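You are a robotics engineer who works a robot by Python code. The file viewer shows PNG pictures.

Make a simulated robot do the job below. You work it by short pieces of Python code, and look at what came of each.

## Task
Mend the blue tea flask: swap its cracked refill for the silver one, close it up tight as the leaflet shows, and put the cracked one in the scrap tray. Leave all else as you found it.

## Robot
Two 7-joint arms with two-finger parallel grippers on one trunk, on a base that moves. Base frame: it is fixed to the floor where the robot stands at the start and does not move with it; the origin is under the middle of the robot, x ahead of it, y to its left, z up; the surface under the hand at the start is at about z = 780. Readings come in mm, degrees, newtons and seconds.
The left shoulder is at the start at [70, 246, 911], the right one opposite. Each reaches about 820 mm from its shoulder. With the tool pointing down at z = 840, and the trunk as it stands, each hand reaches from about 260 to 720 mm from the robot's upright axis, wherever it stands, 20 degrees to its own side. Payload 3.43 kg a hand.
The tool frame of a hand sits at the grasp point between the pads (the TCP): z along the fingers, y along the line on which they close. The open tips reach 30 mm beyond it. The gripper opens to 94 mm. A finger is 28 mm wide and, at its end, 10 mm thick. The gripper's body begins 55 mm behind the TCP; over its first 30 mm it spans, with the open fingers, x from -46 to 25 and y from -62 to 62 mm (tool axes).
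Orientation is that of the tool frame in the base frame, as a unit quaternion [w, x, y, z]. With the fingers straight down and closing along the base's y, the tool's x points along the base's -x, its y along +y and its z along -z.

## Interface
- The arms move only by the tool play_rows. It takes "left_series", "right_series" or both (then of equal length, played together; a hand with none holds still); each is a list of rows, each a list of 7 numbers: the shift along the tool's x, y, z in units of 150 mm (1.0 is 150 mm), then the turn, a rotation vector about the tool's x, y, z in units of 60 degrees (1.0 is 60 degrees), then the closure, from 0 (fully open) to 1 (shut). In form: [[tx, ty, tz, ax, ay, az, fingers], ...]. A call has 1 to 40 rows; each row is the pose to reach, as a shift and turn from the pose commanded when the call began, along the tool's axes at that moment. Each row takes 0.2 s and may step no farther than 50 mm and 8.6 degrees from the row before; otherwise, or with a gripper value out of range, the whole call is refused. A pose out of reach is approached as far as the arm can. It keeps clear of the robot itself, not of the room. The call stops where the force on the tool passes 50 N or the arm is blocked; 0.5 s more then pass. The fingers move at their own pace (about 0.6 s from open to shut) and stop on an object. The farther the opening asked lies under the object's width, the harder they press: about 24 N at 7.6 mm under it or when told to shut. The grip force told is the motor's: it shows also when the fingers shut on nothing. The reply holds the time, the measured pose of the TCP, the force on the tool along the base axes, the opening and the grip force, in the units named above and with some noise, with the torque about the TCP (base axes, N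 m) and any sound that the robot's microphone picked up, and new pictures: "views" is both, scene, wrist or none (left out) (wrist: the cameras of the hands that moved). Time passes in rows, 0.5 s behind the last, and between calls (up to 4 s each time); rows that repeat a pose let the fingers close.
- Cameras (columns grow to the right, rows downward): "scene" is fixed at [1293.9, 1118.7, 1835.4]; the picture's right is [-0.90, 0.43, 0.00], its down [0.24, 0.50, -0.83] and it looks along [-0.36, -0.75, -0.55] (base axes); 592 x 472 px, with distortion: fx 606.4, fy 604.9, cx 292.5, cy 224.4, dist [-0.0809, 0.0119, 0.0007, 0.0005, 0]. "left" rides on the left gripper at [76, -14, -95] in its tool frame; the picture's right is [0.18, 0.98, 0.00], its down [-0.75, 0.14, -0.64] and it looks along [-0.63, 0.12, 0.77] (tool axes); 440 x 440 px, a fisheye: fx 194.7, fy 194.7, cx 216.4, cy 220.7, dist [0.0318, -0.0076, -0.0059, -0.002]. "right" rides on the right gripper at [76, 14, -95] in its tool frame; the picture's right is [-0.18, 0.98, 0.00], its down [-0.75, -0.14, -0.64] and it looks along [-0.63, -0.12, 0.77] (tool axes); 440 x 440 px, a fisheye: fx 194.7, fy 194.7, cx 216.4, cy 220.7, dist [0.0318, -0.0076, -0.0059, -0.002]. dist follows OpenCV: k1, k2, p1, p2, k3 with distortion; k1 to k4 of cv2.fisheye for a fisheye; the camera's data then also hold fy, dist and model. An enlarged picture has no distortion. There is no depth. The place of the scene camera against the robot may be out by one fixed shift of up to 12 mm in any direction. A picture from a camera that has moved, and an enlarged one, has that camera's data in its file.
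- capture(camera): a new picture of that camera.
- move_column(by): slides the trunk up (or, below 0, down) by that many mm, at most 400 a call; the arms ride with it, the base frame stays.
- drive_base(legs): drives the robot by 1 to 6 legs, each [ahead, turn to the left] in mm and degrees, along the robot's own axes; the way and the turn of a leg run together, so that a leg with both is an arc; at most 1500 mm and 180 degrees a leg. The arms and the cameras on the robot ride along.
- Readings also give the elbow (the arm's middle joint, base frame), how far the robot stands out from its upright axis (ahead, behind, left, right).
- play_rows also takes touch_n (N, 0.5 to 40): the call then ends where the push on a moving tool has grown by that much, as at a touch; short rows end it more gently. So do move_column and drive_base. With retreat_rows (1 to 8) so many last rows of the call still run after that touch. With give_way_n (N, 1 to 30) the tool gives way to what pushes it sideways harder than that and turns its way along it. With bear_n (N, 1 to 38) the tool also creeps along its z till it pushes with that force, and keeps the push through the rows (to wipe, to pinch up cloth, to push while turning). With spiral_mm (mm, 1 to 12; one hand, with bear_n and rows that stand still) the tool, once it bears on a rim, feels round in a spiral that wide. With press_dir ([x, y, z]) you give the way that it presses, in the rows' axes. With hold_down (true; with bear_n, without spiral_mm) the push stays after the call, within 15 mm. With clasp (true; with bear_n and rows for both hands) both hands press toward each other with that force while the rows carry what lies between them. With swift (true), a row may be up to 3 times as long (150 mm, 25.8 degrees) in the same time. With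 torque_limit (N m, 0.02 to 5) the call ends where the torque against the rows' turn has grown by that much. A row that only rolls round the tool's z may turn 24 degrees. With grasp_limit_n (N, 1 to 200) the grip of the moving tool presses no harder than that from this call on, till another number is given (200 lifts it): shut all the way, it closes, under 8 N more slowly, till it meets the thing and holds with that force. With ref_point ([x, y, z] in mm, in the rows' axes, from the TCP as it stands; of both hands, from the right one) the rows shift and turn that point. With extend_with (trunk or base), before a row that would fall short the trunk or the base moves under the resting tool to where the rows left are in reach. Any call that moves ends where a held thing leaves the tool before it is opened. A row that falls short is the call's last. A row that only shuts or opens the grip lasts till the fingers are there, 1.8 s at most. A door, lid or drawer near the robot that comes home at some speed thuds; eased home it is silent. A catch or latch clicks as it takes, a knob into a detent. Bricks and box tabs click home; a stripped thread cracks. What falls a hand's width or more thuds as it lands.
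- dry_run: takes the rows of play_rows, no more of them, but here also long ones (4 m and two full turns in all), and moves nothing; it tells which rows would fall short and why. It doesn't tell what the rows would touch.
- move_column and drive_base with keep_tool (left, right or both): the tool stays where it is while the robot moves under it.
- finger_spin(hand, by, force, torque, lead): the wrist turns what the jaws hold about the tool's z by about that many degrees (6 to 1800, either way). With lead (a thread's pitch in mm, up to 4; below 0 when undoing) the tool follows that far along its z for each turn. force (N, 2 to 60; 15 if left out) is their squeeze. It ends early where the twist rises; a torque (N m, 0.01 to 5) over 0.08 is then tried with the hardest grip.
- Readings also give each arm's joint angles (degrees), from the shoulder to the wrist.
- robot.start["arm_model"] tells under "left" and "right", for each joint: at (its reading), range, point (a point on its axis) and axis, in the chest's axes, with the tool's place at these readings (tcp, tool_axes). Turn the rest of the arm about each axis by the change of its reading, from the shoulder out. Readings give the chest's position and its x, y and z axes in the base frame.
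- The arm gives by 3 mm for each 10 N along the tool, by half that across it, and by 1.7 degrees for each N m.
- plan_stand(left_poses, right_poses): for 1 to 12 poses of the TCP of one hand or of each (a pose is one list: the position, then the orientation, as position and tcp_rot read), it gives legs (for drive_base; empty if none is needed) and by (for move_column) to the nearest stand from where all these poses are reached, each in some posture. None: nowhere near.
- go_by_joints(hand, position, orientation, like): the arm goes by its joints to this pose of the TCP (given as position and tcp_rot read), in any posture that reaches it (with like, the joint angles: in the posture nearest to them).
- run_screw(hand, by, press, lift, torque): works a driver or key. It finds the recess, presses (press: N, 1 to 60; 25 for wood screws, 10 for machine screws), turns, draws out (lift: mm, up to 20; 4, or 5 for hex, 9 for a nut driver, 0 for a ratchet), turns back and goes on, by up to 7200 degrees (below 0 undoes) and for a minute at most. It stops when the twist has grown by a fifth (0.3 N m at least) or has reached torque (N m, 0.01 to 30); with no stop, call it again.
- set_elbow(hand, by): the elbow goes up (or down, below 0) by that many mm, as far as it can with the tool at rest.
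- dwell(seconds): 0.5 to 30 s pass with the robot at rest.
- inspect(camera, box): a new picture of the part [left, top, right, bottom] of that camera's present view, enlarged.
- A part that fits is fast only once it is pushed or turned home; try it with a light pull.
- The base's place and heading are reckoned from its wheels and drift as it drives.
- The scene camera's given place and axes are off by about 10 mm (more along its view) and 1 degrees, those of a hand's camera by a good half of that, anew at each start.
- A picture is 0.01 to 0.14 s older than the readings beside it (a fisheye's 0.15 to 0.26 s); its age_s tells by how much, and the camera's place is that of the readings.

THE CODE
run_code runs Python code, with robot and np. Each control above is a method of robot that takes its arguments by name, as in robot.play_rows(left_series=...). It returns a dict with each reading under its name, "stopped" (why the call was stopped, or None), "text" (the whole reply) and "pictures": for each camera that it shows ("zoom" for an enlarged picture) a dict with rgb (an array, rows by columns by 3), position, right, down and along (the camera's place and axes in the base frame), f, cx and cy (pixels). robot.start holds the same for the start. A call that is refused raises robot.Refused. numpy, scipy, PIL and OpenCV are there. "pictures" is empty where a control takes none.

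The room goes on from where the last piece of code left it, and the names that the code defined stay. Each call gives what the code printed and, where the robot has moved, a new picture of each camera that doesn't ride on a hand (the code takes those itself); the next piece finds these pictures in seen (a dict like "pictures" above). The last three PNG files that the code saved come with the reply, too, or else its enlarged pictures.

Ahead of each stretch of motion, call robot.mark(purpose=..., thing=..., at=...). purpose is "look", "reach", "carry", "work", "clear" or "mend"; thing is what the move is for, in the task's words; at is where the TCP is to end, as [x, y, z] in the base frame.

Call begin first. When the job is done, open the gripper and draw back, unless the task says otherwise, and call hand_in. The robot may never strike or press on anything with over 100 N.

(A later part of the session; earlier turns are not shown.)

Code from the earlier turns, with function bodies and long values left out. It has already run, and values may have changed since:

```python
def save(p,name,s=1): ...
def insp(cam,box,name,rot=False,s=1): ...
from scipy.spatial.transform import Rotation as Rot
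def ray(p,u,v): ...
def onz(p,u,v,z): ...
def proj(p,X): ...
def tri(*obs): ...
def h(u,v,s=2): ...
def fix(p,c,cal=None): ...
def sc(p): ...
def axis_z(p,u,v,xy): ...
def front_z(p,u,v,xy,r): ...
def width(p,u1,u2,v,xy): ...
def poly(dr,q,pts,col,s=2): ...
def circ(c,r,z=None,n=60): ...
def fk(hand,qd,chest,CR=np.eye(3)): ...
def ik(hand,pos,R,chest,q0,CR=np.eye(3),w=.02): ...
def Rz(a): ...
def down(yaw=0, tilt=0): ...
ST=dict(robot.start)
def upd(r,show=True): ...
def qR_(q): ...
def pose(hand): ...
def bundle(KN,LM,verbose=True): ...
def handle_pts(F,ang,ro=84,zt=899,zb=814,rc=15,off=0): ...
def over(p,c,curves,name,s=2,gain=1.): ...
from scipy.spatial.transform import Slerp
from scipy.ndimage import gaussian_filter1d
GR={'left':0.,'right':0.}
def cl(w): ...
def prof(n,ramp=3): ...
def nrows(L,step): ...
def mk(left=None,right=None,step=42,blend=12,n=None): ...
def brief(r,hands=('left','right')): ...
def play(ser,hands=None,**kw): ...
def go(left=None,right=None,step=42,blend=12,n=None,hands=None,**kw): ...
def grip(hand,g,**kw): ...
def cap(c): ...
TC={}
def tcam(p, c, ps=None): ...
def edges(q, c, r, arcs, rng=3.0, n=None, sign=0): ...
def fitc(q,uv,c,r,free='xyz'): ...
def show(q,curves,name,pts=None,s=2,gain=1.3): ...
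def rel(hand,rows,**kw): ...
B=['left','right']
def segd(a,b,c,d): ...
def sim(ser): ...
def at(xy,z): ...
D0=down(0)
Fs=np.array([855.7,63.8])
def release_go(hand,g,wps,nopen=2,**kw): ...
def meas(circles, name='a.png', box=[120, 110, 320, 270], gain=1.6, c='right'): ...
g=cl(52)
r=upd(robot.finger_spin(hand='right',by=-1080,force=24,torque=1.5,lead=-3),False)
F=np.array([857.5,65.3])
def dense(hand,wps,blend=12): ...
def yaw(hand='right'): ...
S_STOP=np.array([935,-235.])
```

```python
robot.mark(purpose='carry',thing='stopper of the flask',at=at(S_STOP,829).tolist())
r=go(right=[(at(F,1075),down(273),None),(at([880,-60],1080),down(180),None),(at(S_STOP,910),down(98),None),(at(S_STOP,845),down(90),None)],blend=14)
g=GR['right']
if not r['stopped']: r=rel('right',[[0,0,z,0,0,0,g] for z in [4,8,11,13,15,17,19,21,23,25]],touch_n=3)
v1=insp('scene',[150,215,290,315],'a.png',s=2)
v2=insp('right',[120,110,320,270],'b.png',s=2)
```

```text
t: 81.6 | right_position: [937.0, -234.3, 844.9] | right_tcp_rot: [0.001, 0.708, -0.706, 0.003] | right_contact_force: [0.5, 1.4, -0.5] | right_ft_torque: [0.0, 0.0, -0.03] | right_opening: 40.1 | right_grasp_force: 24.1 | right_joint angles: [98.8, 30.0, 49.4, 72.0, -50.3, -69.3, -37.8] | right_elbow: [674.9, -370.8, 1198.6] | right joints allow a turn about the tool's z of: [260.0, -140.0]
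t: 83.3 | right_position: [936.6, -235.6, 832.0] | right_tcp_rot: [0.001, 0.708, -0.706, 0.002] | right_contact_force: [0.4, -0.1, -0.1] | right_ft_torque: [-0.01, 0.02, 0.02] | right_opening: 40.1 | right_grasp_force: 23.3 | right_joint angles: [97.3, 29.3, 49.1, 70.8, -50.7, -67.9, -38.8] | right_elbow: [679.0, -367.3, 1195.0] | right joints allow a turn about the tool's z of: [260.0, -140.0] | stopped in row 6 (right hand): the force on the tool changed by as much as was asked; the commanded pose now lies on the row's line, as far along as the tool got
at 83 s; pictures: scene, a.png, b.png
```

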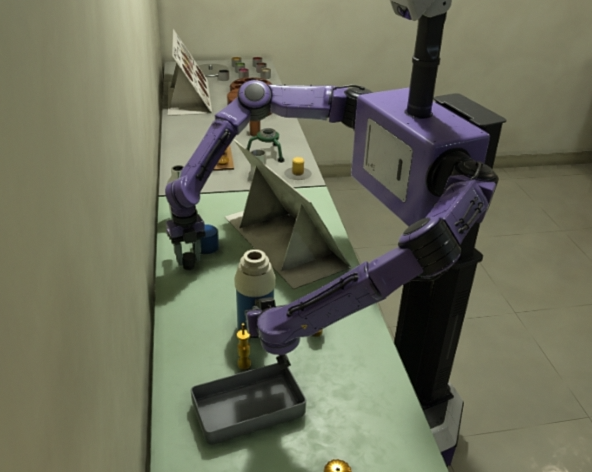

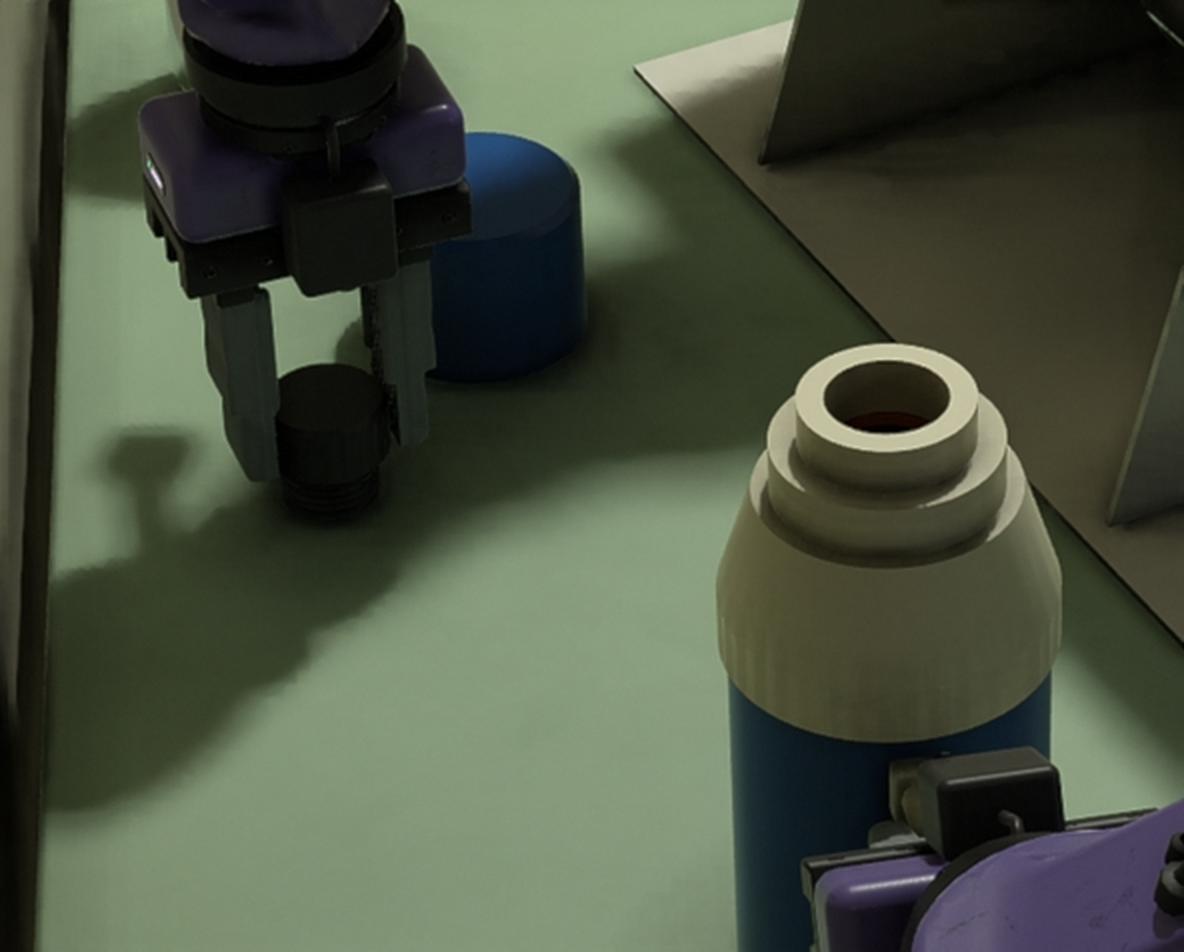

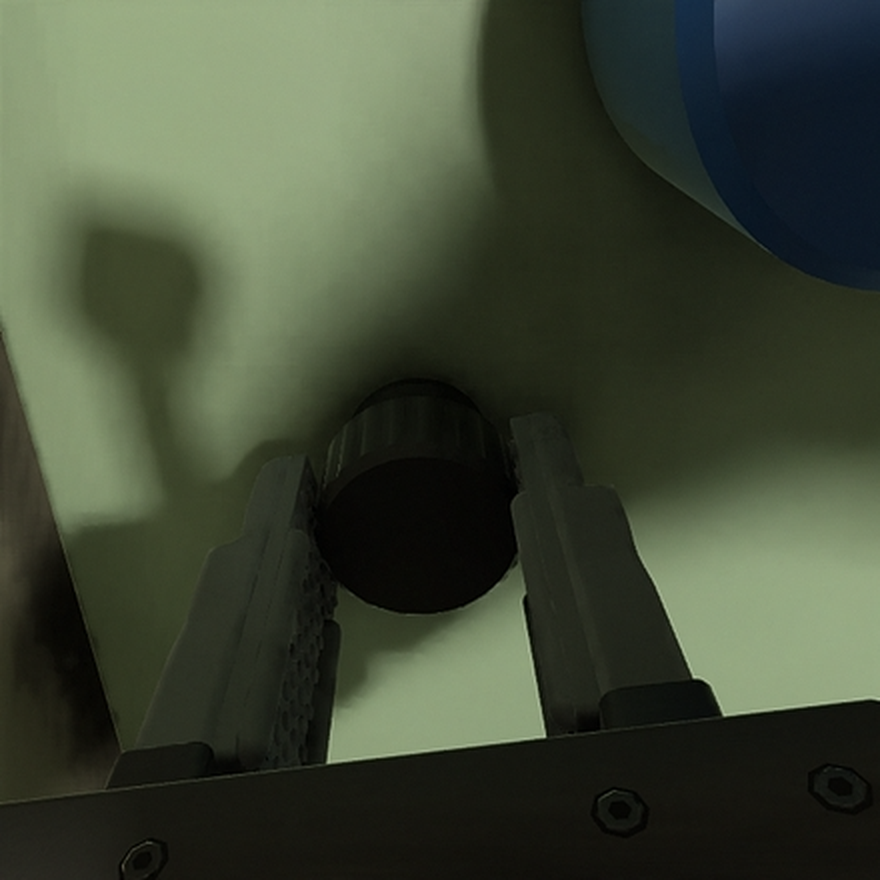

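```python
STOP_T=pose('right')
robot.mark(purpose='reach',thing='shoulder of the flask',at=at(F,997).tolist())
r=release_go('right',cl(58),[(at(STOP_T[0],890),None,None),(at([870,-30],1058),down(20),cl(80)),(at(F,1060),D0,None),(at(F,1020),None,None)],nopen=1,blend=18)
q,o=meas([(976.5,33.2,[(-90,90)],2,'xyz',(-1,0)),(960,38.2,[(-70,70)],2,'xyz',(-1,0)),(990,17,[(0,360)],3,'xyz',(-1,0))],box=[140,130,300,270],gain=1.2)
```

```text
t: 87.5 | right_position: [858.8, 65.6, 1021.2] | right_tcp_rot: [-0.003, -0.002, 1.0, 0.001] | right_contact_force: [0.9, 0.2, -0.4] | right_ft_torque: [-0.02, 0.01, -0.01] | right_opening: 79.1 | right_grasp_force: 0.1 | right_joint angles: [128.2, -11.7, 42.9, 71.4, -7.7, -76.1, 71.3] | right_elbow: [646.3, -167.6, 1330.7] | right joints allow a turn about the tool's z of: [40.0, -300.0]
tool [ 0.8 -1.6 42.3 33.2] err 0.13 49 world [857.8  64.1 978.9]
tool [-0.1 -2.  60.9 38.2] err 0.01 47 world [858.5  63.7 960.3]
tool [ 2.6 -1.4 26.6 17. ] err 0.01 120 world [856.1  64.2 994.6]
at 88 s; pictures: scene, a.png
```

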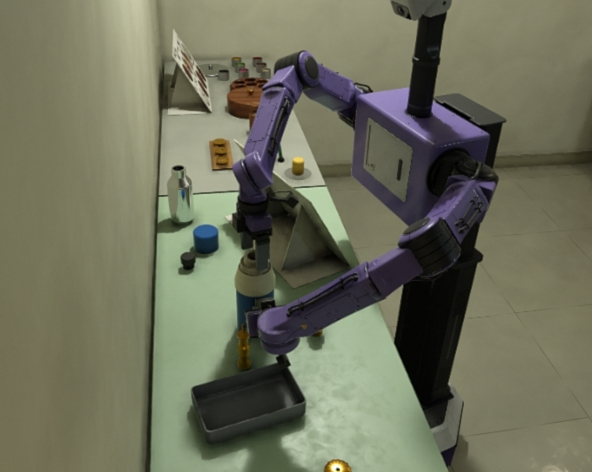

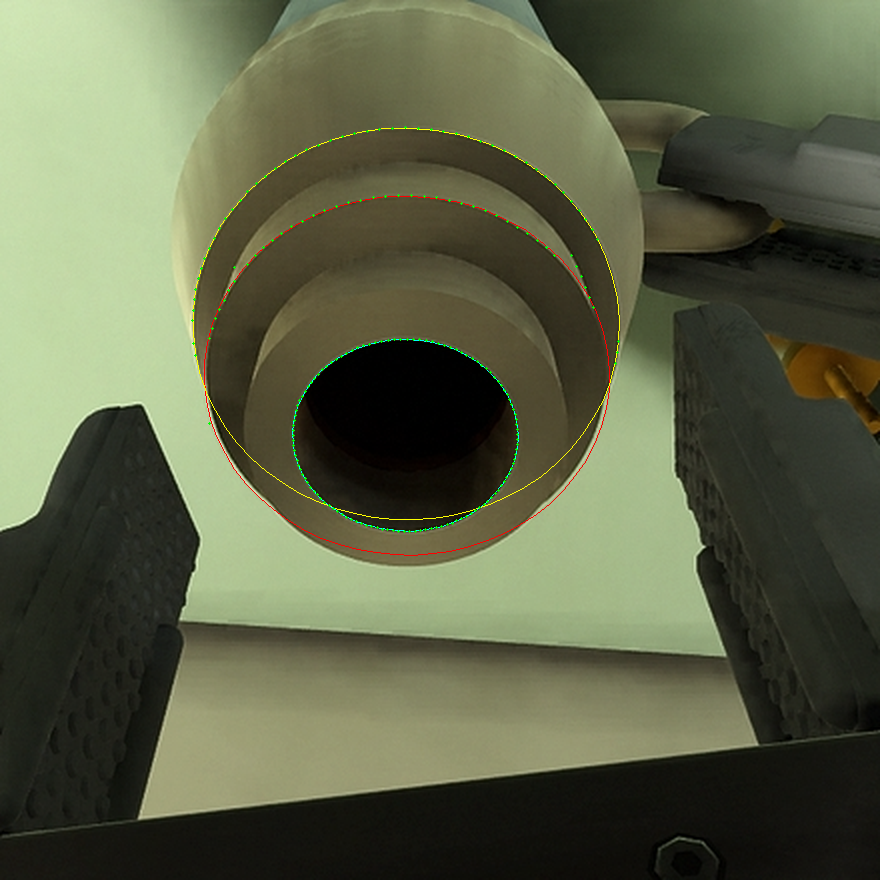

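```python
g=cl(76)
r=rel('right',[[0,-.6,6,0,0,0,g],[.3,-1.2,16,0,0,0,g],[.3,-1.2,23.3,0,0,0,g]])
robot.mark(purpose='work',thing='shoulder of the flask',at=[857.5,65,1006])
r=upd(robot.finger_spin(hand='right',by=-1440,force=24,torque=2.0,lead=-3),False); brief(r)
v1=insp('scene',[210,230,300,320],'b.png',s=2)
v2=insp('right',[120,110,320,270],'a.png',s=2)
v3=insp('left',[110,80,330,290],'c.png',True,s=2)
```

```text
t: 88.7 | right_position: [857.7, 65.2, 998.1] | right_tcp_rot: [-0.003, -0.002, 1.0, 0.001] | right_contact_force: [0.9, -0.4, 0.1] | right_ft_torque: [-0.02, -0.02, -0.02] | right_opening: 75.8 | right_grasp_force: 0.1 | right_joint angles: [125.9, -11.9, 42.5, 72.1, -10.5, -73.2, 71.3] | right_elbow: [651.8, -167.4, 1322.1] | right joints allow a turn about the tool's z of: [40.0, -300.0]
t: 130.7 | left_position: [875.2, 153.1, 898.2] | left_tcp_rot: [0.311, 0.673, 0.549, -0.386] | left_contact_force: [0.5, 0.4, 0.5] | left_ft_torque: [-0.02, 0.03, -0.02] | left_opening: 13.8 | left_grasp_force: 24.4 | left_joint angles: [95.7, 37.8, 43.0, 73.9, 23.1, -70.6, -101.1] | left_elbow: [661.5, 408.1, 1202.0] | right_position: [857.7, 63.3, 1011.5] | right_tcp_rot: [-0.002, 0.642, 0.766, 0.003] | right_contact_force: [0.6, -0.7, -1.0] | right_ft_torque: [-0.02, -0.02, -0.02] | right_opening: 64.3 | right_grasp_force: 24.2 | right_joint angles: [83.2, 3.7, 99.6, 72.9, -58.9, -118.8, -172.0] | right_elbow: [705.6, -236.3, 1170.9] | fingers rolled: -1180.0 | strokes: 7 | stopped: it has come off its thread and is still held
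at 131 s; pictures: scene, b.png, a.png, c.png
```

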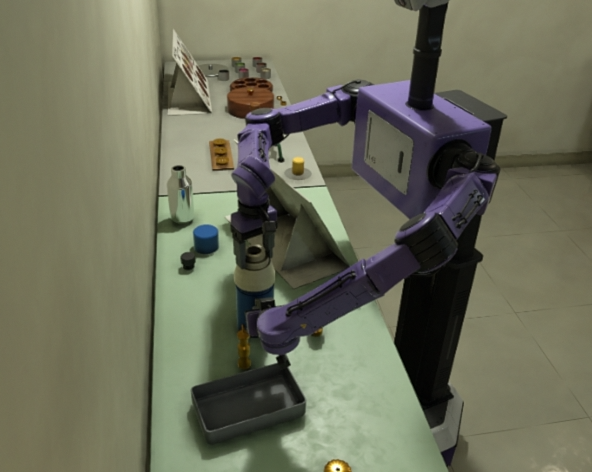

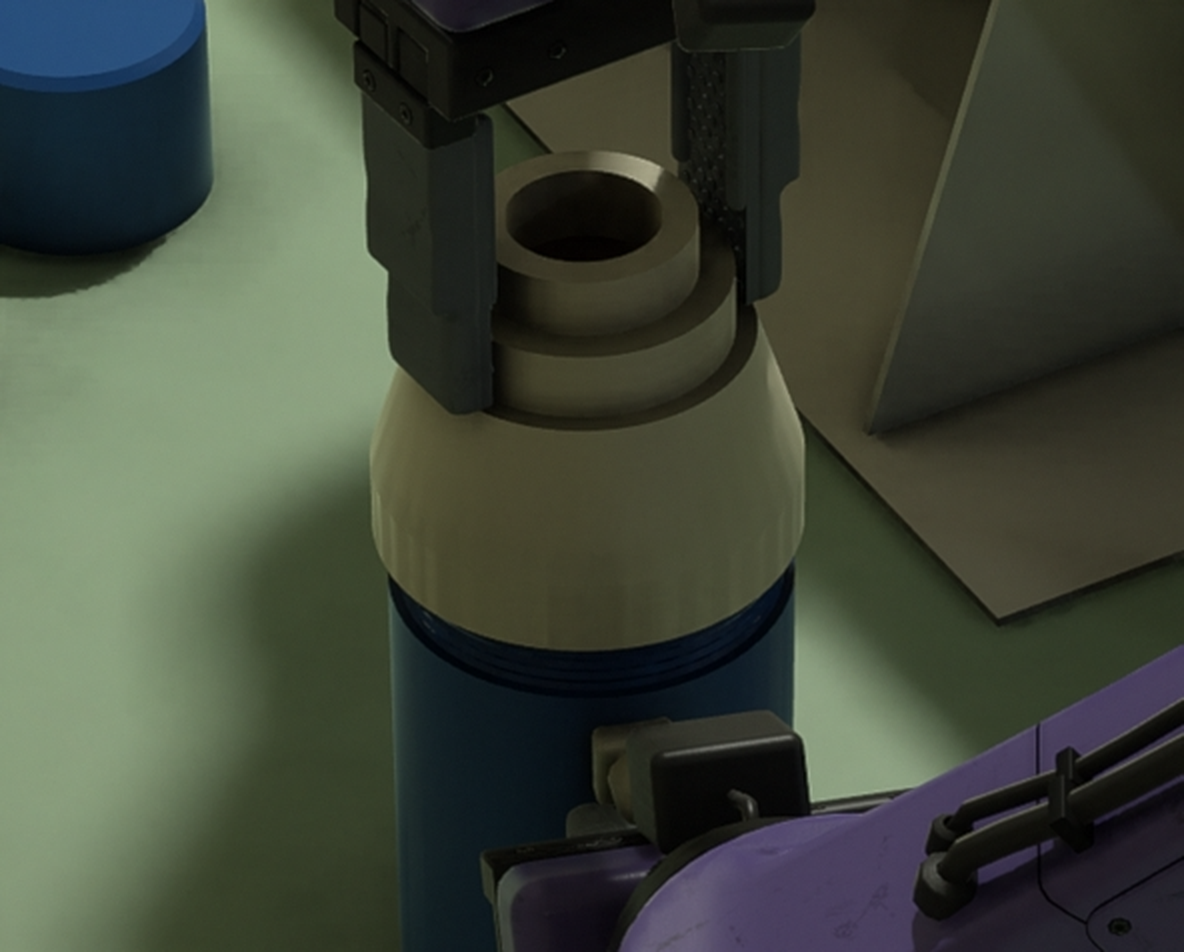

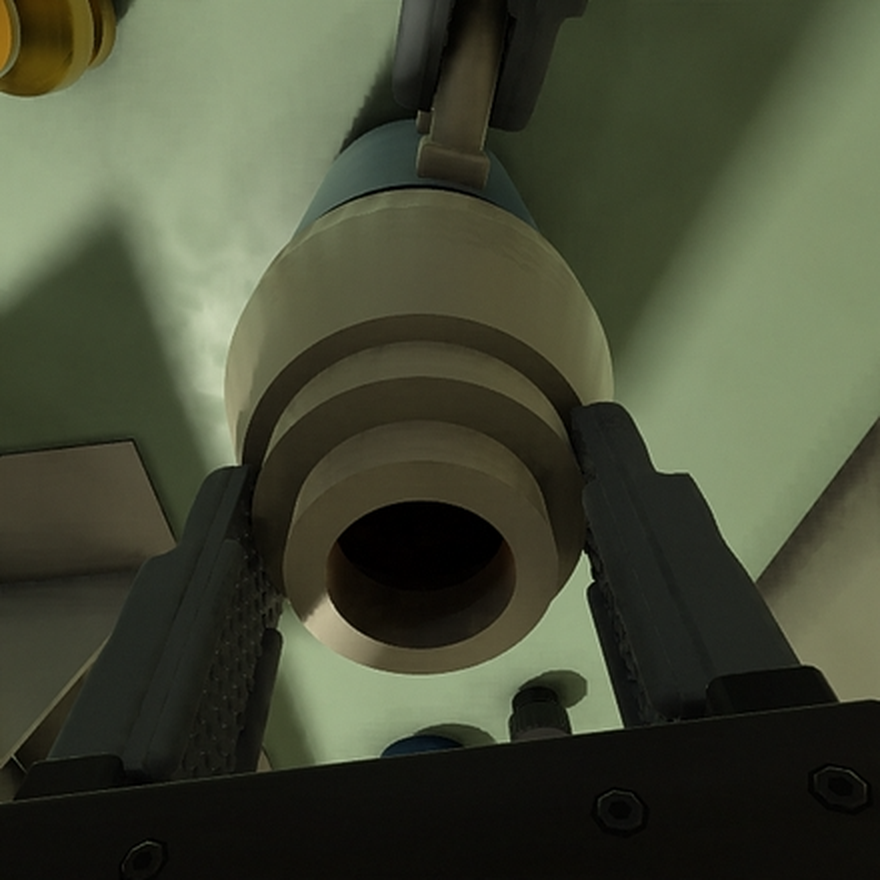

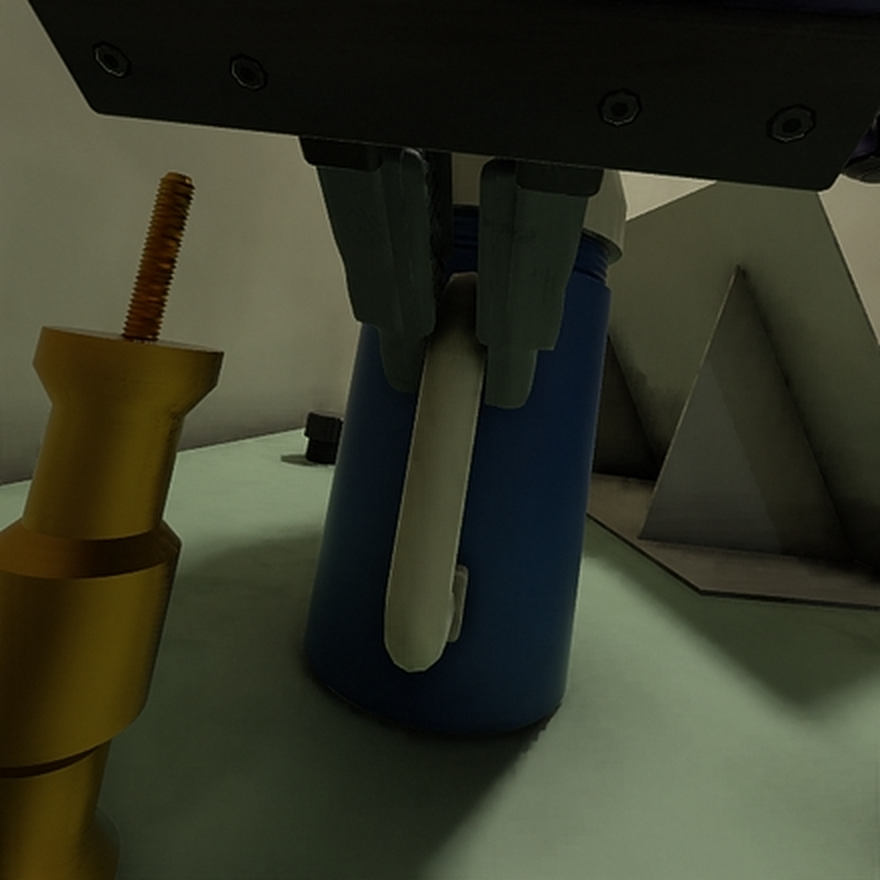

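```python
SH_OFF=pose('right'); GR['right']=cl(50); print(ST['chest position'],yaw())
q,SH_TOOL=meas([(993.5,33.2,[(-60,60)],2,'xyz',(0,0)),(977.5,38.2,[(-60,50)],2,'xyz',(0,0)),(1007.5,17.3,[(0,360)],3,'xyz',(0,0))],box=[140,130,300,280],gain=1.2); qSH=q
S_SH=np.array([865,-160.])
for ye in (120,90):
    ser=mk(right=[(at([857.5,64],1085),down(276),None),(at([865,-50],1085),down(190),None),(at(S_SH,930),down(ye+8),None),(at(S_SH,875),down(ye),None)],blend=12)
    sim(ser)
```

```text
[346.1, 3.5, 1198.9] 280.0663028177789
tool [-1.3 -0.5 18.2 33.2] err 0.03 39 world [857.5  62.1 993.3]
tool [-1.5 -0.5 34.9 38.2] err 0.01 37 world [857.5  62.  976.6]
tool [-0.7 -0.3  3.7 17.3] err 0.04 120 world [ 857.5   62.6 1007.8]
right 24 forearm-leaflet 119.0 cam 187.0 err 0.0 q [ 92.   36.4  65.8  92.  -66.7 -79.1 -42.8] elbow [ 663.1 -394.5 1195.6]
every row is in reach
right 27 forearm-leaflet 130.0 cam 185.0 err 0.0 q [ 96.6  34.4  59.5  92.  -64.1 -74.5 -14.6] elbow [ 667.1 -387.2 1213.4]
every row is in reach
at 131 s; pictures: scene, a.png
```

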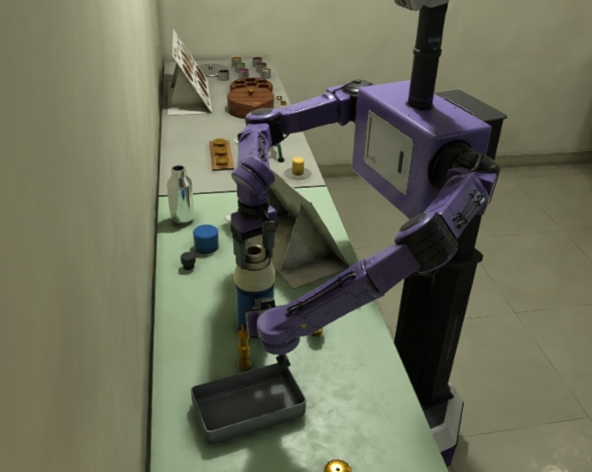

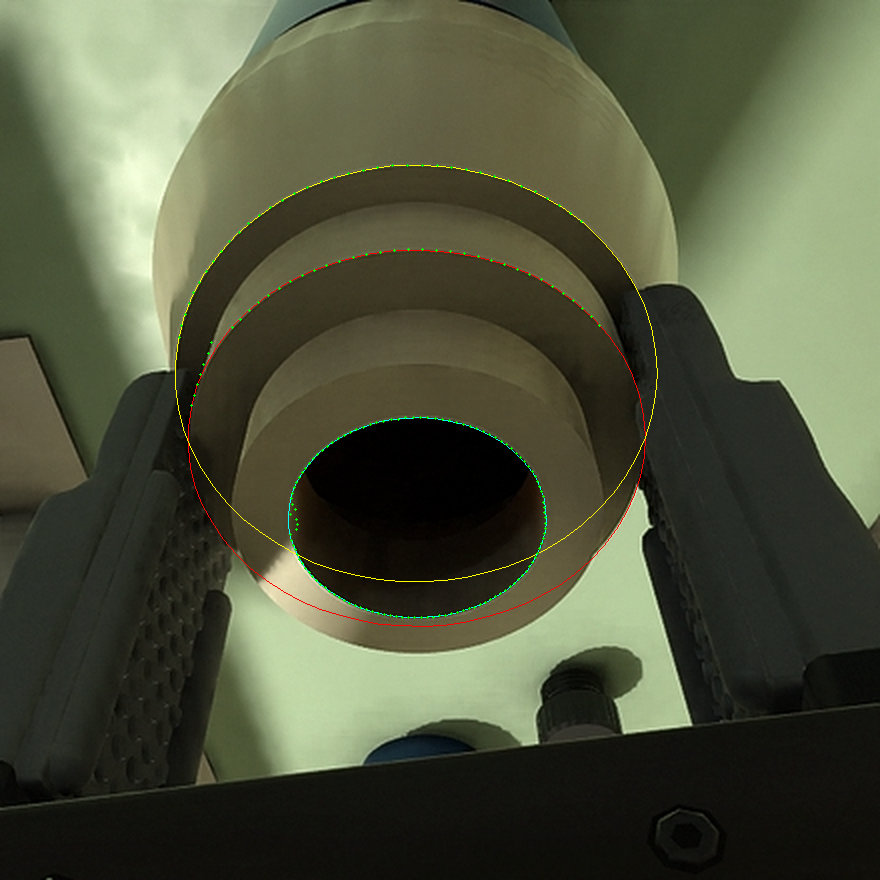

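```python
S_SH=np.array([860,-165.])
robot.mark(purpose='carry',thing='shoulder of the flask',at=at(S_SH,866).tolist())
r=go(right=[(at([857.6,63.8],1092),down(279),None),(at([862,-50],1088),down(190),None),(at(S_SH,930),down(118),None),(at(S_SH,875),down(110),None)],blend=12)
g=GR['right']
if not r['stopped']: r=rel('right',[[0,0,z,0,0,0,g] for z in [3,6,8,10,12,14,16,18]],touch_n=3)
v1=insp('scene',[220,240,290,310],'a.png',s=2)
v2=insp('right',[120,110,320,270],'b.png',s=2)
```

```text
t: 136.3 | right_position: [859.4, -164.9, 876.4] | right_tcp_rot: [0.002, 0.82, -0.572, -0.001] | right_contact_force: [-0.3, -0.1, -1.1] | right_ft_torque: [-0.01, 0.0, -0.03] | right_opening: 64.3 | right_grasp_force: 23.7 | right_joint angles: [96.4, 36.1, 60.8, 93.8, -64.6, -76.2, -33.8] | right_elbow: [664.0, -395.0, 1211.6] | right joints allow a turn about the tool's z of: [280.0, -140.0]
t: 138.5 | right_position: [860.3, -164.4, 863.7] | right_tcp_rot: [0.001, 0.82, -0.572, -0.001] | right_contact_force: [0.4, -0.3, 0.9] | right_ft_torque: [0.02, -0.1, -0.02] | right_opening: 64.3 | right_grasp_force: 23.7 | right_joint angles: [94.7, 35.6, 60.5, 92.7, -66.2, -74.4, -34.4] | right_elbow: [664.4, -387.9, 1203.0] | right joints allow a turn about the tool's z of: [280.0, -140.0] | stopped in row 8 (right hand): the force on the tool changed by as much as was asked; the commanded pose now lies on the row's line, as far along as the tool got
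at 139 s; pictures: scene, a.png, b.png
```

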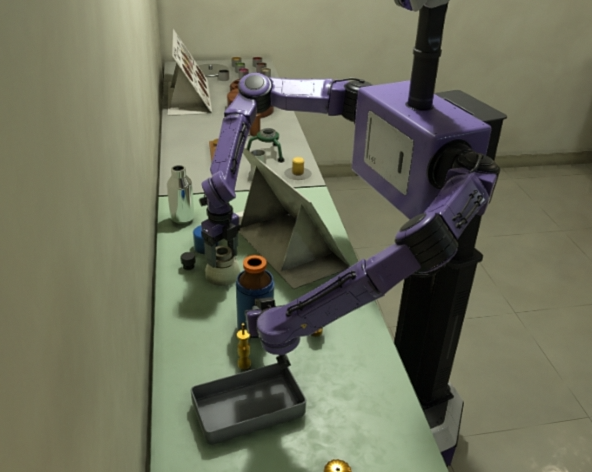

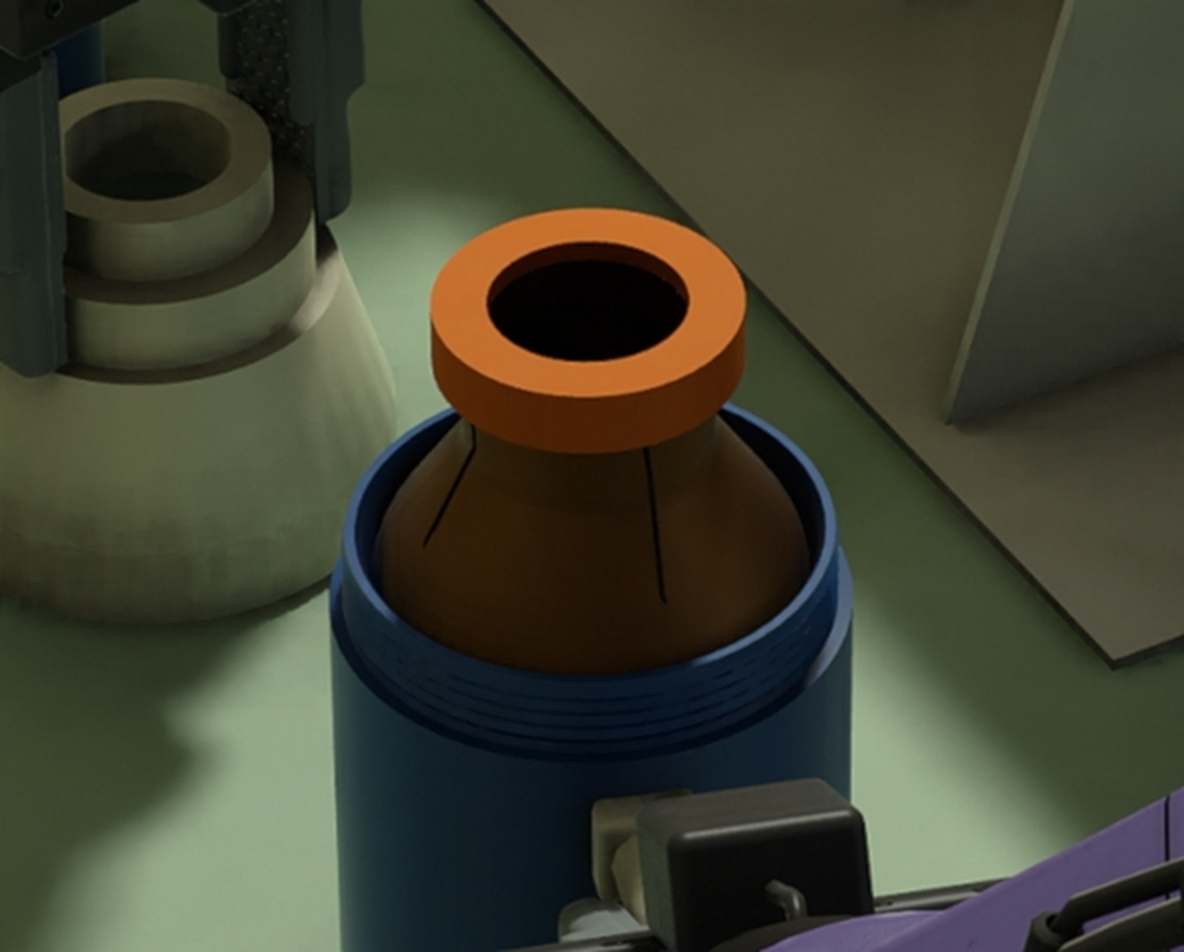

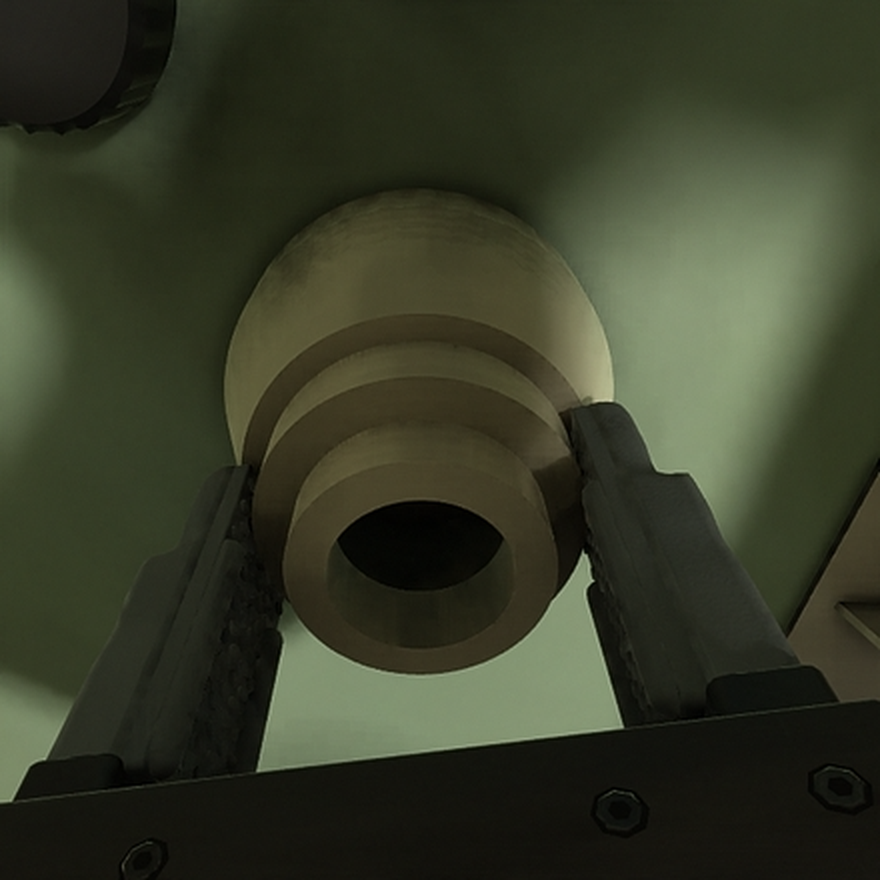

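```python
SH_T=pose('right'); ringRef=v1; q=sc(v1)
print('ring top',axis_z(q,*h(588,301),Fs),width(q,430,746,302,Fs),width(q,487,689,301,Fs),front_z(q,*h(588,396),Fs,27.3),'ring bottom',front_z(q,*h(588,453),Fs,27.3))
print('neck bottom',front_z(q,*h(588,512),Fs,21.7))
print('rim',width(q,342,838,540,Fs),width(q,356,824,540,Fs),front_z(q,*h(590,684),Fs,43.5),'step',front_z(q,*h(590,760),Fs,45.6))
print('lip',front_z(q,*h(588,242),Fs,-17.4),front_z(q,*h(588,259),Fs,-17.4))
```

```text
ring top [855.6  63.8 975.6] 54.27751514283327 34.705177655392355 [866.1  89.  975.9] ring bottom [866.2  89.  963.8]
neck bottom [864.1  83.8 946.6]
rim 86.83092971280254 81.9422652388825 [872.3 104.  926.5] step [873.2 105.9 911.4]
lip [848.9  47.8 975.4] [848.9  47.8 971.8]
at 139 s; pictures: none, as the robot has not moved
```

```python
D45=down(45); F=np.array([857.5,64.5])
robot.mark(purpose='reach',thing='seal ring on the cracked refill',at=at(F,996).tolist())
r=release_go('right',cl(82),[(at(SH_T[0],915),down(106),None),(at([858,-25],1035),down(55),cl(70)),(at(F,1040),D45,None),(at(F,1016),None,None)],nopen=1,blend=16)
q,o=meas([(973,27.2,[(-40,40),(120,240)],3,'xyz',(0,0)),(973,17.35,[(0,360)],3,'xyz',(0,0)),(923,41,[(-80,80)],2,'xyz',(0,0))],box=[140,130,300,280],gain=1.2)
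```

```text
t: 142.2 | right_position: [858.3, 65.9, 1015.0] | right_tcp_rot: [0.001, -0.38, 0.925, 0.001] | right_contact_force: [-0.2, -0.2, 0.3] | right_ft_torque: [0.01, 0.0, 0.0] | right_opening: 70.3 | right_grasp_force: 0.0 | right_joint angles: [113.9, -2.3, 59.7, 72.6, -31.8, -83.6, 41.4] | right_elbow: [683.1, -210.2, 1298.4] | right joints allow a turn about the tool's z of: [130.0, -240.0]
tool [ 6.4  0.6 32.  27.2] err 0.21 66 world [853.4  62.  983. ]
tool [-0.2 -0.8 39.7 17.4] err 0.03 120 world [859.   65.6 975.3]
tool [ 0.2 -0.7 88.2 41. ] err 0.02 54 world [858.8  65.5 926.8]
at 142 s; pictures: scene, a.png
```

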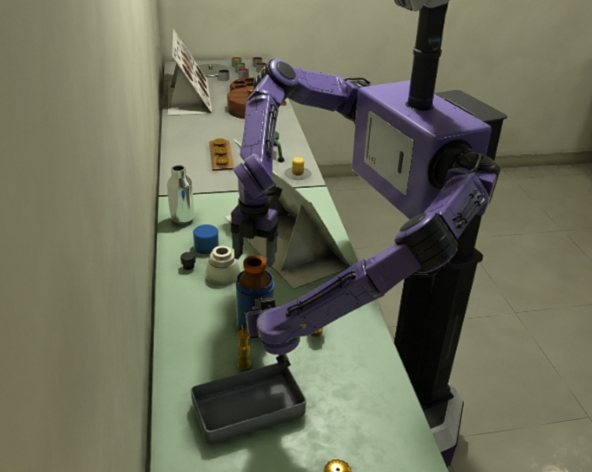

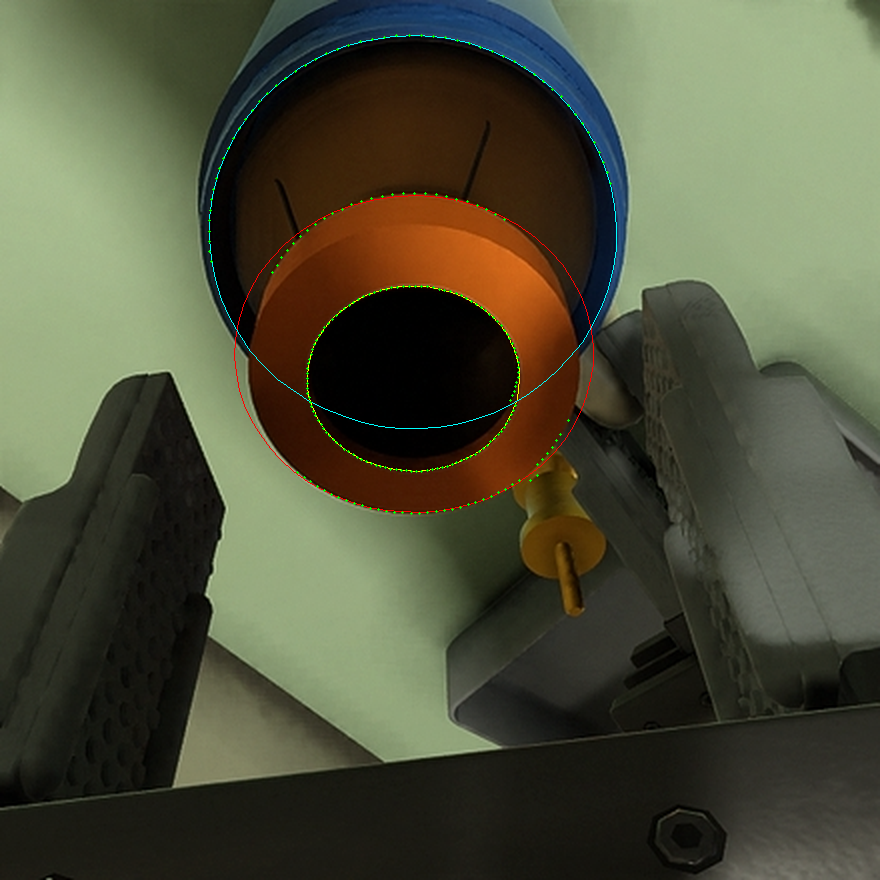

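```python
g=cl(64)
r=rel('right',[[0,-.2,6,0,0,0,g],[0,-.4,14,0,0,0,g],[0,-.4,19.7,0,0,0,g],[0,-.4,19.7,0,0,0,cl(58)]])
r=grip('right',cl(44)); RING_ON=pose('right')
robot.mark(purpose='carry',thing='seal ring',at=at(F,1016).tolist())
r=rel('right',[[0,0,-z,0,0,0,cl(44)] for z in (2,5,10,15,20)],touch_n=12,hands=B)
v1=insp('scene',[220,240,290,310],'a.png',s=2)
v2=insp('right',[120,110,320,270],'b.png',s=2)
```

```text
t: 143.7 | right_position: [856.5, 64.5, 995.3] | right_tcp_rot: [-0.001, -0.385, 0.923, 0.0] | right_contact_force: [0.2, -0.2, -0.7] | right_ft_torque: [0.0, -0.01, 0.01] | right_opening: 58.6 | right_grasp_force: 0.1 | right_joint angles: [112.2, -3.0, 58.4, 72.4, -33.5, -81.2, 40.3] | right_elbow: [689.3, -205.1, 1290.5] | right joints allow a turn about the tool's z of: [130.0, -240.0]
t: 144.3 | right_position: [856.6, 64.6, 995.3] | right_tcp_rot: [-0.001, -0.385, 0.923, 0.0] | right_contact_force: [0.3, 0.9, 0.1] | right_mean force: [-0.22, -0.27, 0.16] | right_ft_torque: [-0.02, -0.02, 0.02] | right_opening: 53.0 | right_grasp_force: 21.0 | right_joint angles: [112.2, -3.0, 58.4, 72.4, -33.5, -81.3, 40.3] | right_elbow: [688.8, -203.9, 1290.9] | right joints allow a turn about the tool's z of: [130.0, -240.0]
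t: 145.8 | left_position: [875.2, 153.1, 898.2] | left_tcp_rot: [0.311, 0.672, 0.55, -0.385] | left_contact_force: [-0.1, -0.7, 1.2] | left_ft_torque: [0.01, 0.02, 0.0] | left_opening: 13.8 | left_grasp_force: 24.0 | left_joint angles: [95.9, 37.9, 43.0, 74.1, 23.1, -70.5, -101.1] | left_elbow: [661.1, 409.9, 1198.6] | right_position: [857.8, 63.7, 1015.2] | right_tcp_rot: [-0.001, -0.385, 0.923, 0.0] | right_contact_force: [0.0, 0.8, -0.9] | right_ft_torque: [-0.01, 0.02, 0.0] | right_opening: 53.0 | right_grasp_force: 21.3 | right_joint angles: [114.2, -2.6, 59.1, 72.3, -31.1, -83.3, 40.4] | right_elbow: [685.4, -203.9, 1301.5] | right joints allow a turn about the tool's z of: [130.0, -240.0]
at 146 s; pictures: scene, a.png, b.png
```

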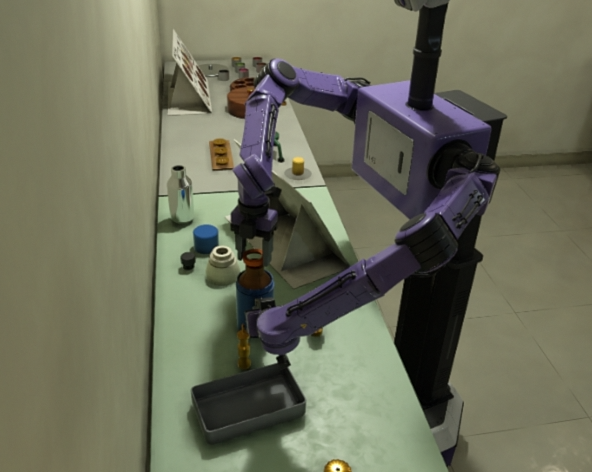

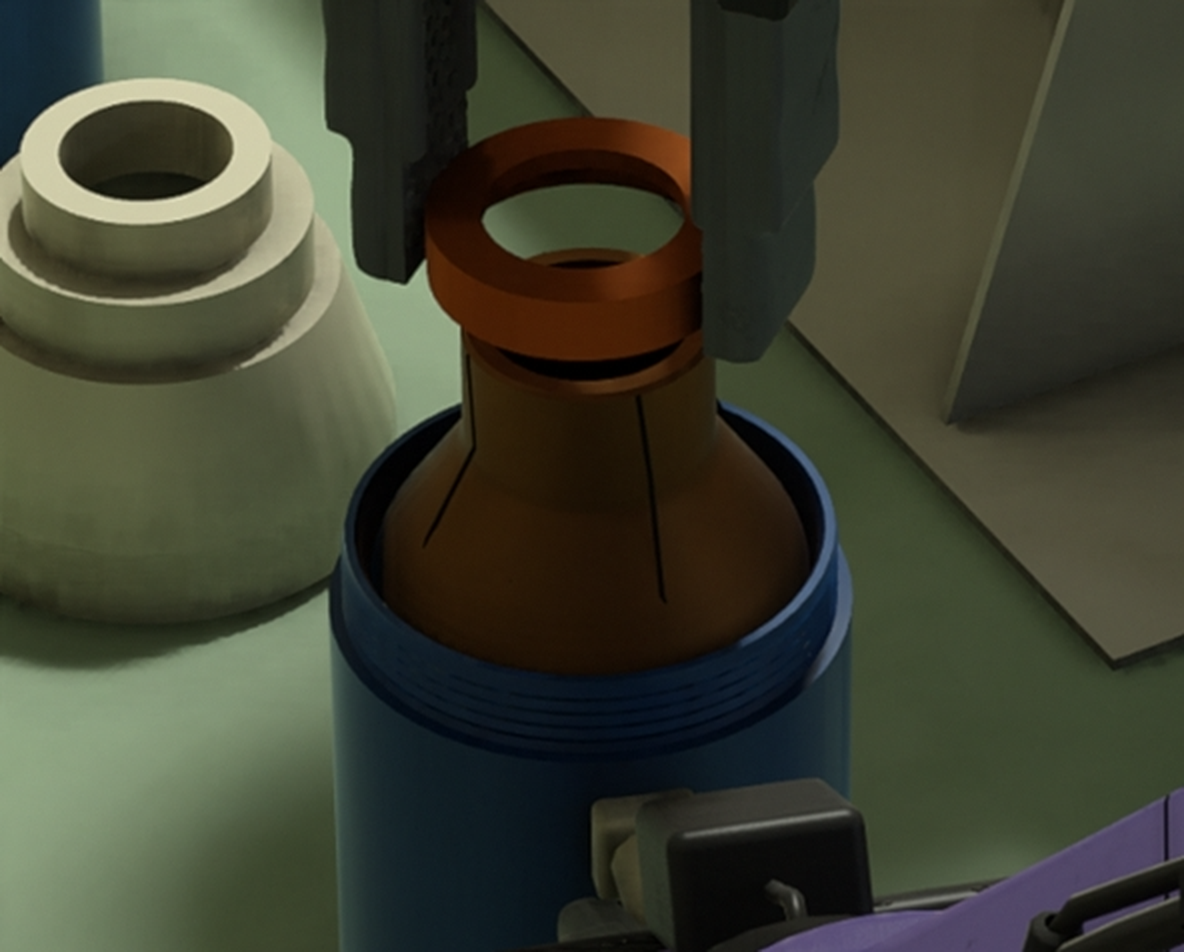

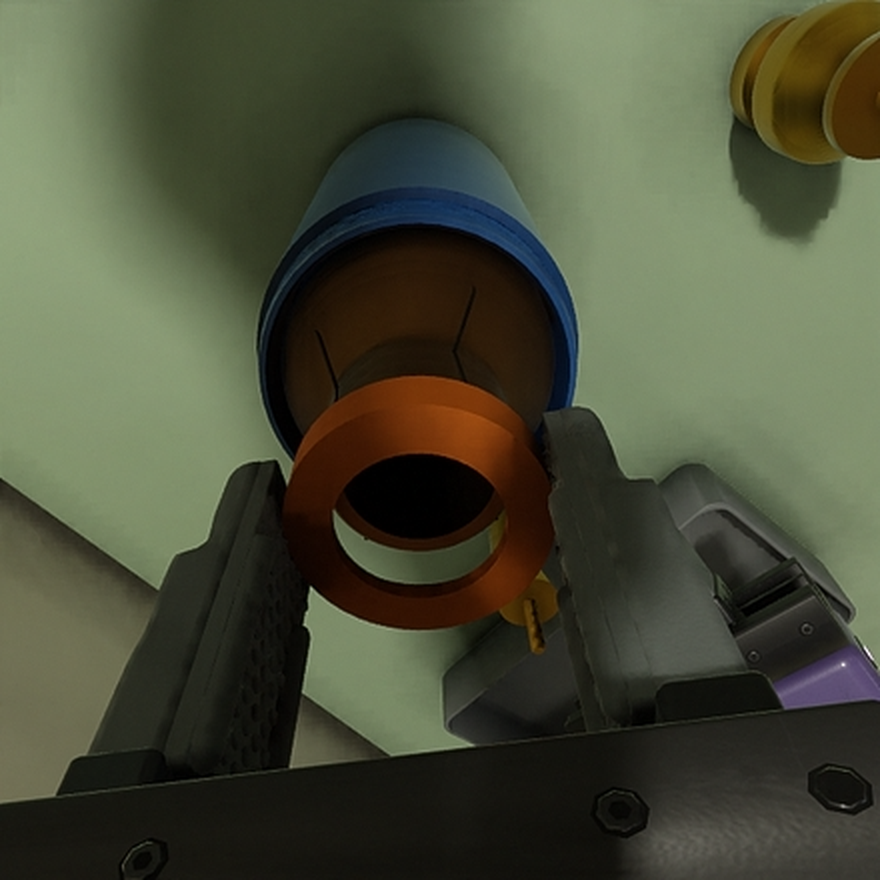

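```python
refillRef=v1
S_RING=np.array([928,-68.])
robot.mark(purpose='carry',thing='seal ring',at=at(S_RING,811).tolist())
r=go(right=[(at([915,-45],1010),D45,None),(at(S_RING,900),None,None),(at(S_RING,818),None,None)],blend=22)
g=GR['right']
if not r['stopped']: r=rel('right',[[0,0,z,0,0,0,g] for z in [2,4,6,8,10,12,14]],touch_n=3)
RING_T=pose('right')
if r['stopped'] and abs(RING_T[0][2]-811)<4:
    robot.mark(purpose='reach',thing='cracked refill',at=at(F,981).tolist())
    r=release_go('right',cl(68),[(at(RING_T[0],900),None,None),(at([905,-25],1022),D45,cl(60)),(at(F,1030),None,None),(at(F,1008),None,None)],nopen=1,blend=16)
    q,o=meas([(971,17.2,[(0,360)],3,'xyz',(0,0)),(925,41,[(-80,80)],2,'xyz',(0,0))],box=[140,130,300,280],gain=1.4)
```

```text
t: 148.3 | right_position: [929.4, -67.4, 818.5] | right_tcp_rot: [0.0, -0.381, 0.925, 0.0] | right_contact_force: [-0.1, -0.3, -0.7] | right_ft_torque: [0.0, 0.01, 0.01] | right_opening: 53.0 | right_grasp_force: 20.6 | right_joint angles: [90.4, 6.0, 50.4, 58.7, -48.1, -67.1, 19.0] | right_elbow: [704.2, -254.0, 1180.8] | right joints allow a turn about the tool's z of: [190.0, -200.0]
t: 150.1 | right_position: [927.1, -67.3, 810.9] | right_tcp_rot: [0.001, -0.379, 0.925, 0.0] | right_contact_force: [0.6, -0.5, 1.1] | right_ft_torque: [0.0, 0.03, 0.01] | right_opening: 53.0 | right_grasp_force: 21.2 | right_joint angles: [89.2, 5.4, 50.0, 57.3, -48.1, -66.6, 18.2] | right_elbow: [705.7, -251.3, 1173.7] | right joints allow a turn about the tool's z of: [190.0, -200.0] | stopped in row 7 (right hand): the force on the tool changed by as much as was asked; the commanded pose now lies on the row's line, as far along as the tool got
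t: 153.2 | right_position: [856.6, 64.3, 1005.3] | right_tcp_rot: [0.001, -0.383, 0.924, 0.0] | right_contact_force: [0.2, 1.1, 0.5] | right_ft_torque: [0.01, -0.01, 0.02] | right_opening: 59.9 | right_grasp_force: 0.1 | right_joint angles: [114.2, -3.1, 57.8, 72.7, -31.4, -81.6, 39.9] | right_elbow: [685.0, -205.5, 1296.7] | right joints allow a turn about the tool's z of: [130.0, -240.0]
tool [-0.5  0.5 34.1 17.2] err 0.01 120 world [856.7  65.1 971.2]
tool [-0.  -0.1 75.7 41. ] err 0.12 50 world [856.8  64.3 929.6]
at 153 s; pictures: scene, a.png
```

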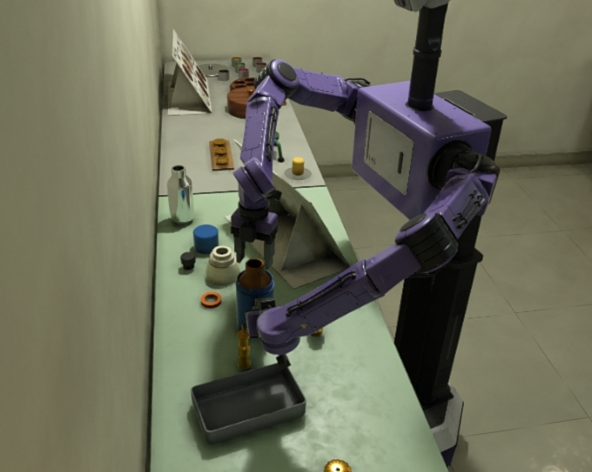

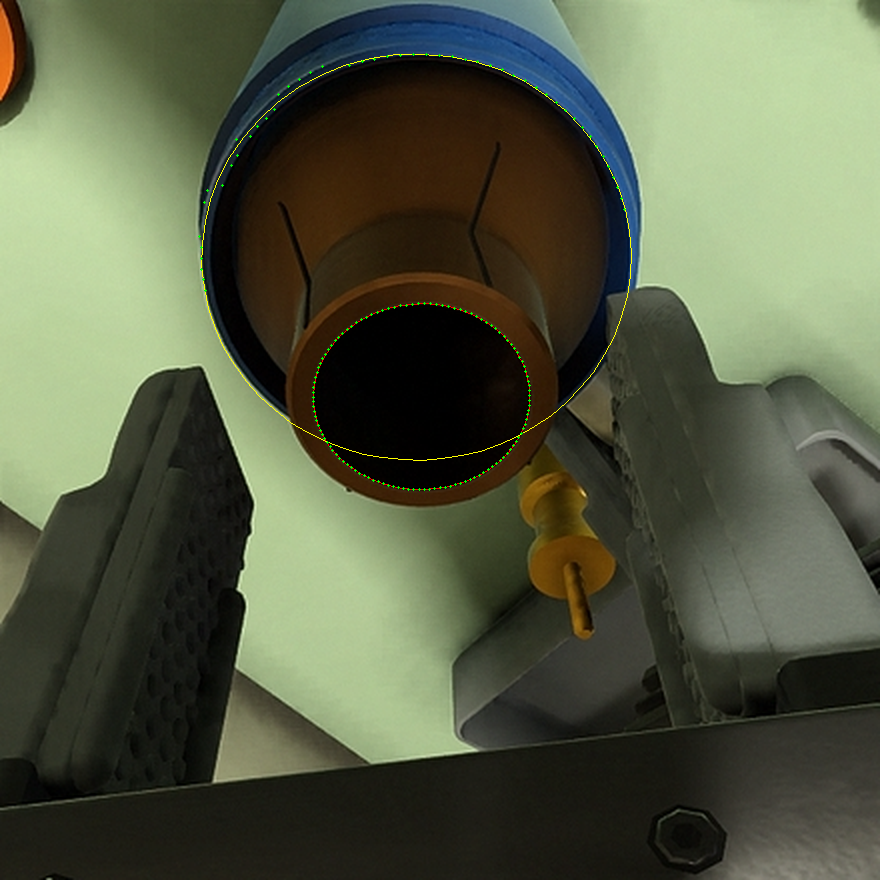

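```python
g=cl(54)
r=rel('right',[[0,0,7,0,0,0,g],[-.3,.3,18,0,0,0,g],[-.3,.3,25.5,0,0,0,g],[-.3,.3,25.5,0,0,0,cl(48)]])
r=grip('right',cl(34)); CR_ON=pose('right')
S_CR=np.array([674,50.])
ser=mk(right=[(at(CR_ON[0],1150),D45,None),(at([700,52],1140),None,None),(at(S_CR,1080),None,None),(at(S_CR,983),None,None)],blend=10,step=34)
sim(ser)
```

```text
t: 154.5 | right_position: [857.9, 64.9, 981.5] | right_tcp_rot: [0.001, -0.383, 0.924, 0.0] | right_contact_force: [-0.9, 0.2, -0.3] | right_ft_torque: [0.02, 0.02, 0.0] | right_opening: 48.1 | right_grasp_force: 0.0 | right_joint angles: [112.2, -4.0, 56.2, 72.3, -33.1, -78.8, 39.1] | right_elbow: [689.0, -199.8, 1286.7] | right joints allow a turn about the tool's z of: [130.0, -240.0]
t: 155.1 | right_position: [857.9, 65.0, 981.5] | right_tcp_rot: [0.0, -0.383, 0.924, -0.001] | right_contact_force: [0.0, 0.0, 0.5] | right_mean force: [0.11, -0.25, 0.3] | right_ft_torque: [-0.02, -0.01, -0.01] | right_opening: 43.5 | right_grasp_force: 23.1 | right_joint angles: [112.1, -4.1, 56.2, 72.2, -33.1, -78.9, 39.1] | right_elbow: [689.0, -199.8, 1286.7] | right joints allow a turn about the tool's z of: [130.0, -240.0]
right 17 forearm-leaflet 154.0 cam 71.0 err 0.0 q [129.6   0.4  58.4 113.8 -41.3 -60.2  61. ] elbow [ 648.  -221.6 1368.8]
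every row is in reach
at 155 s; pictures: scene
```

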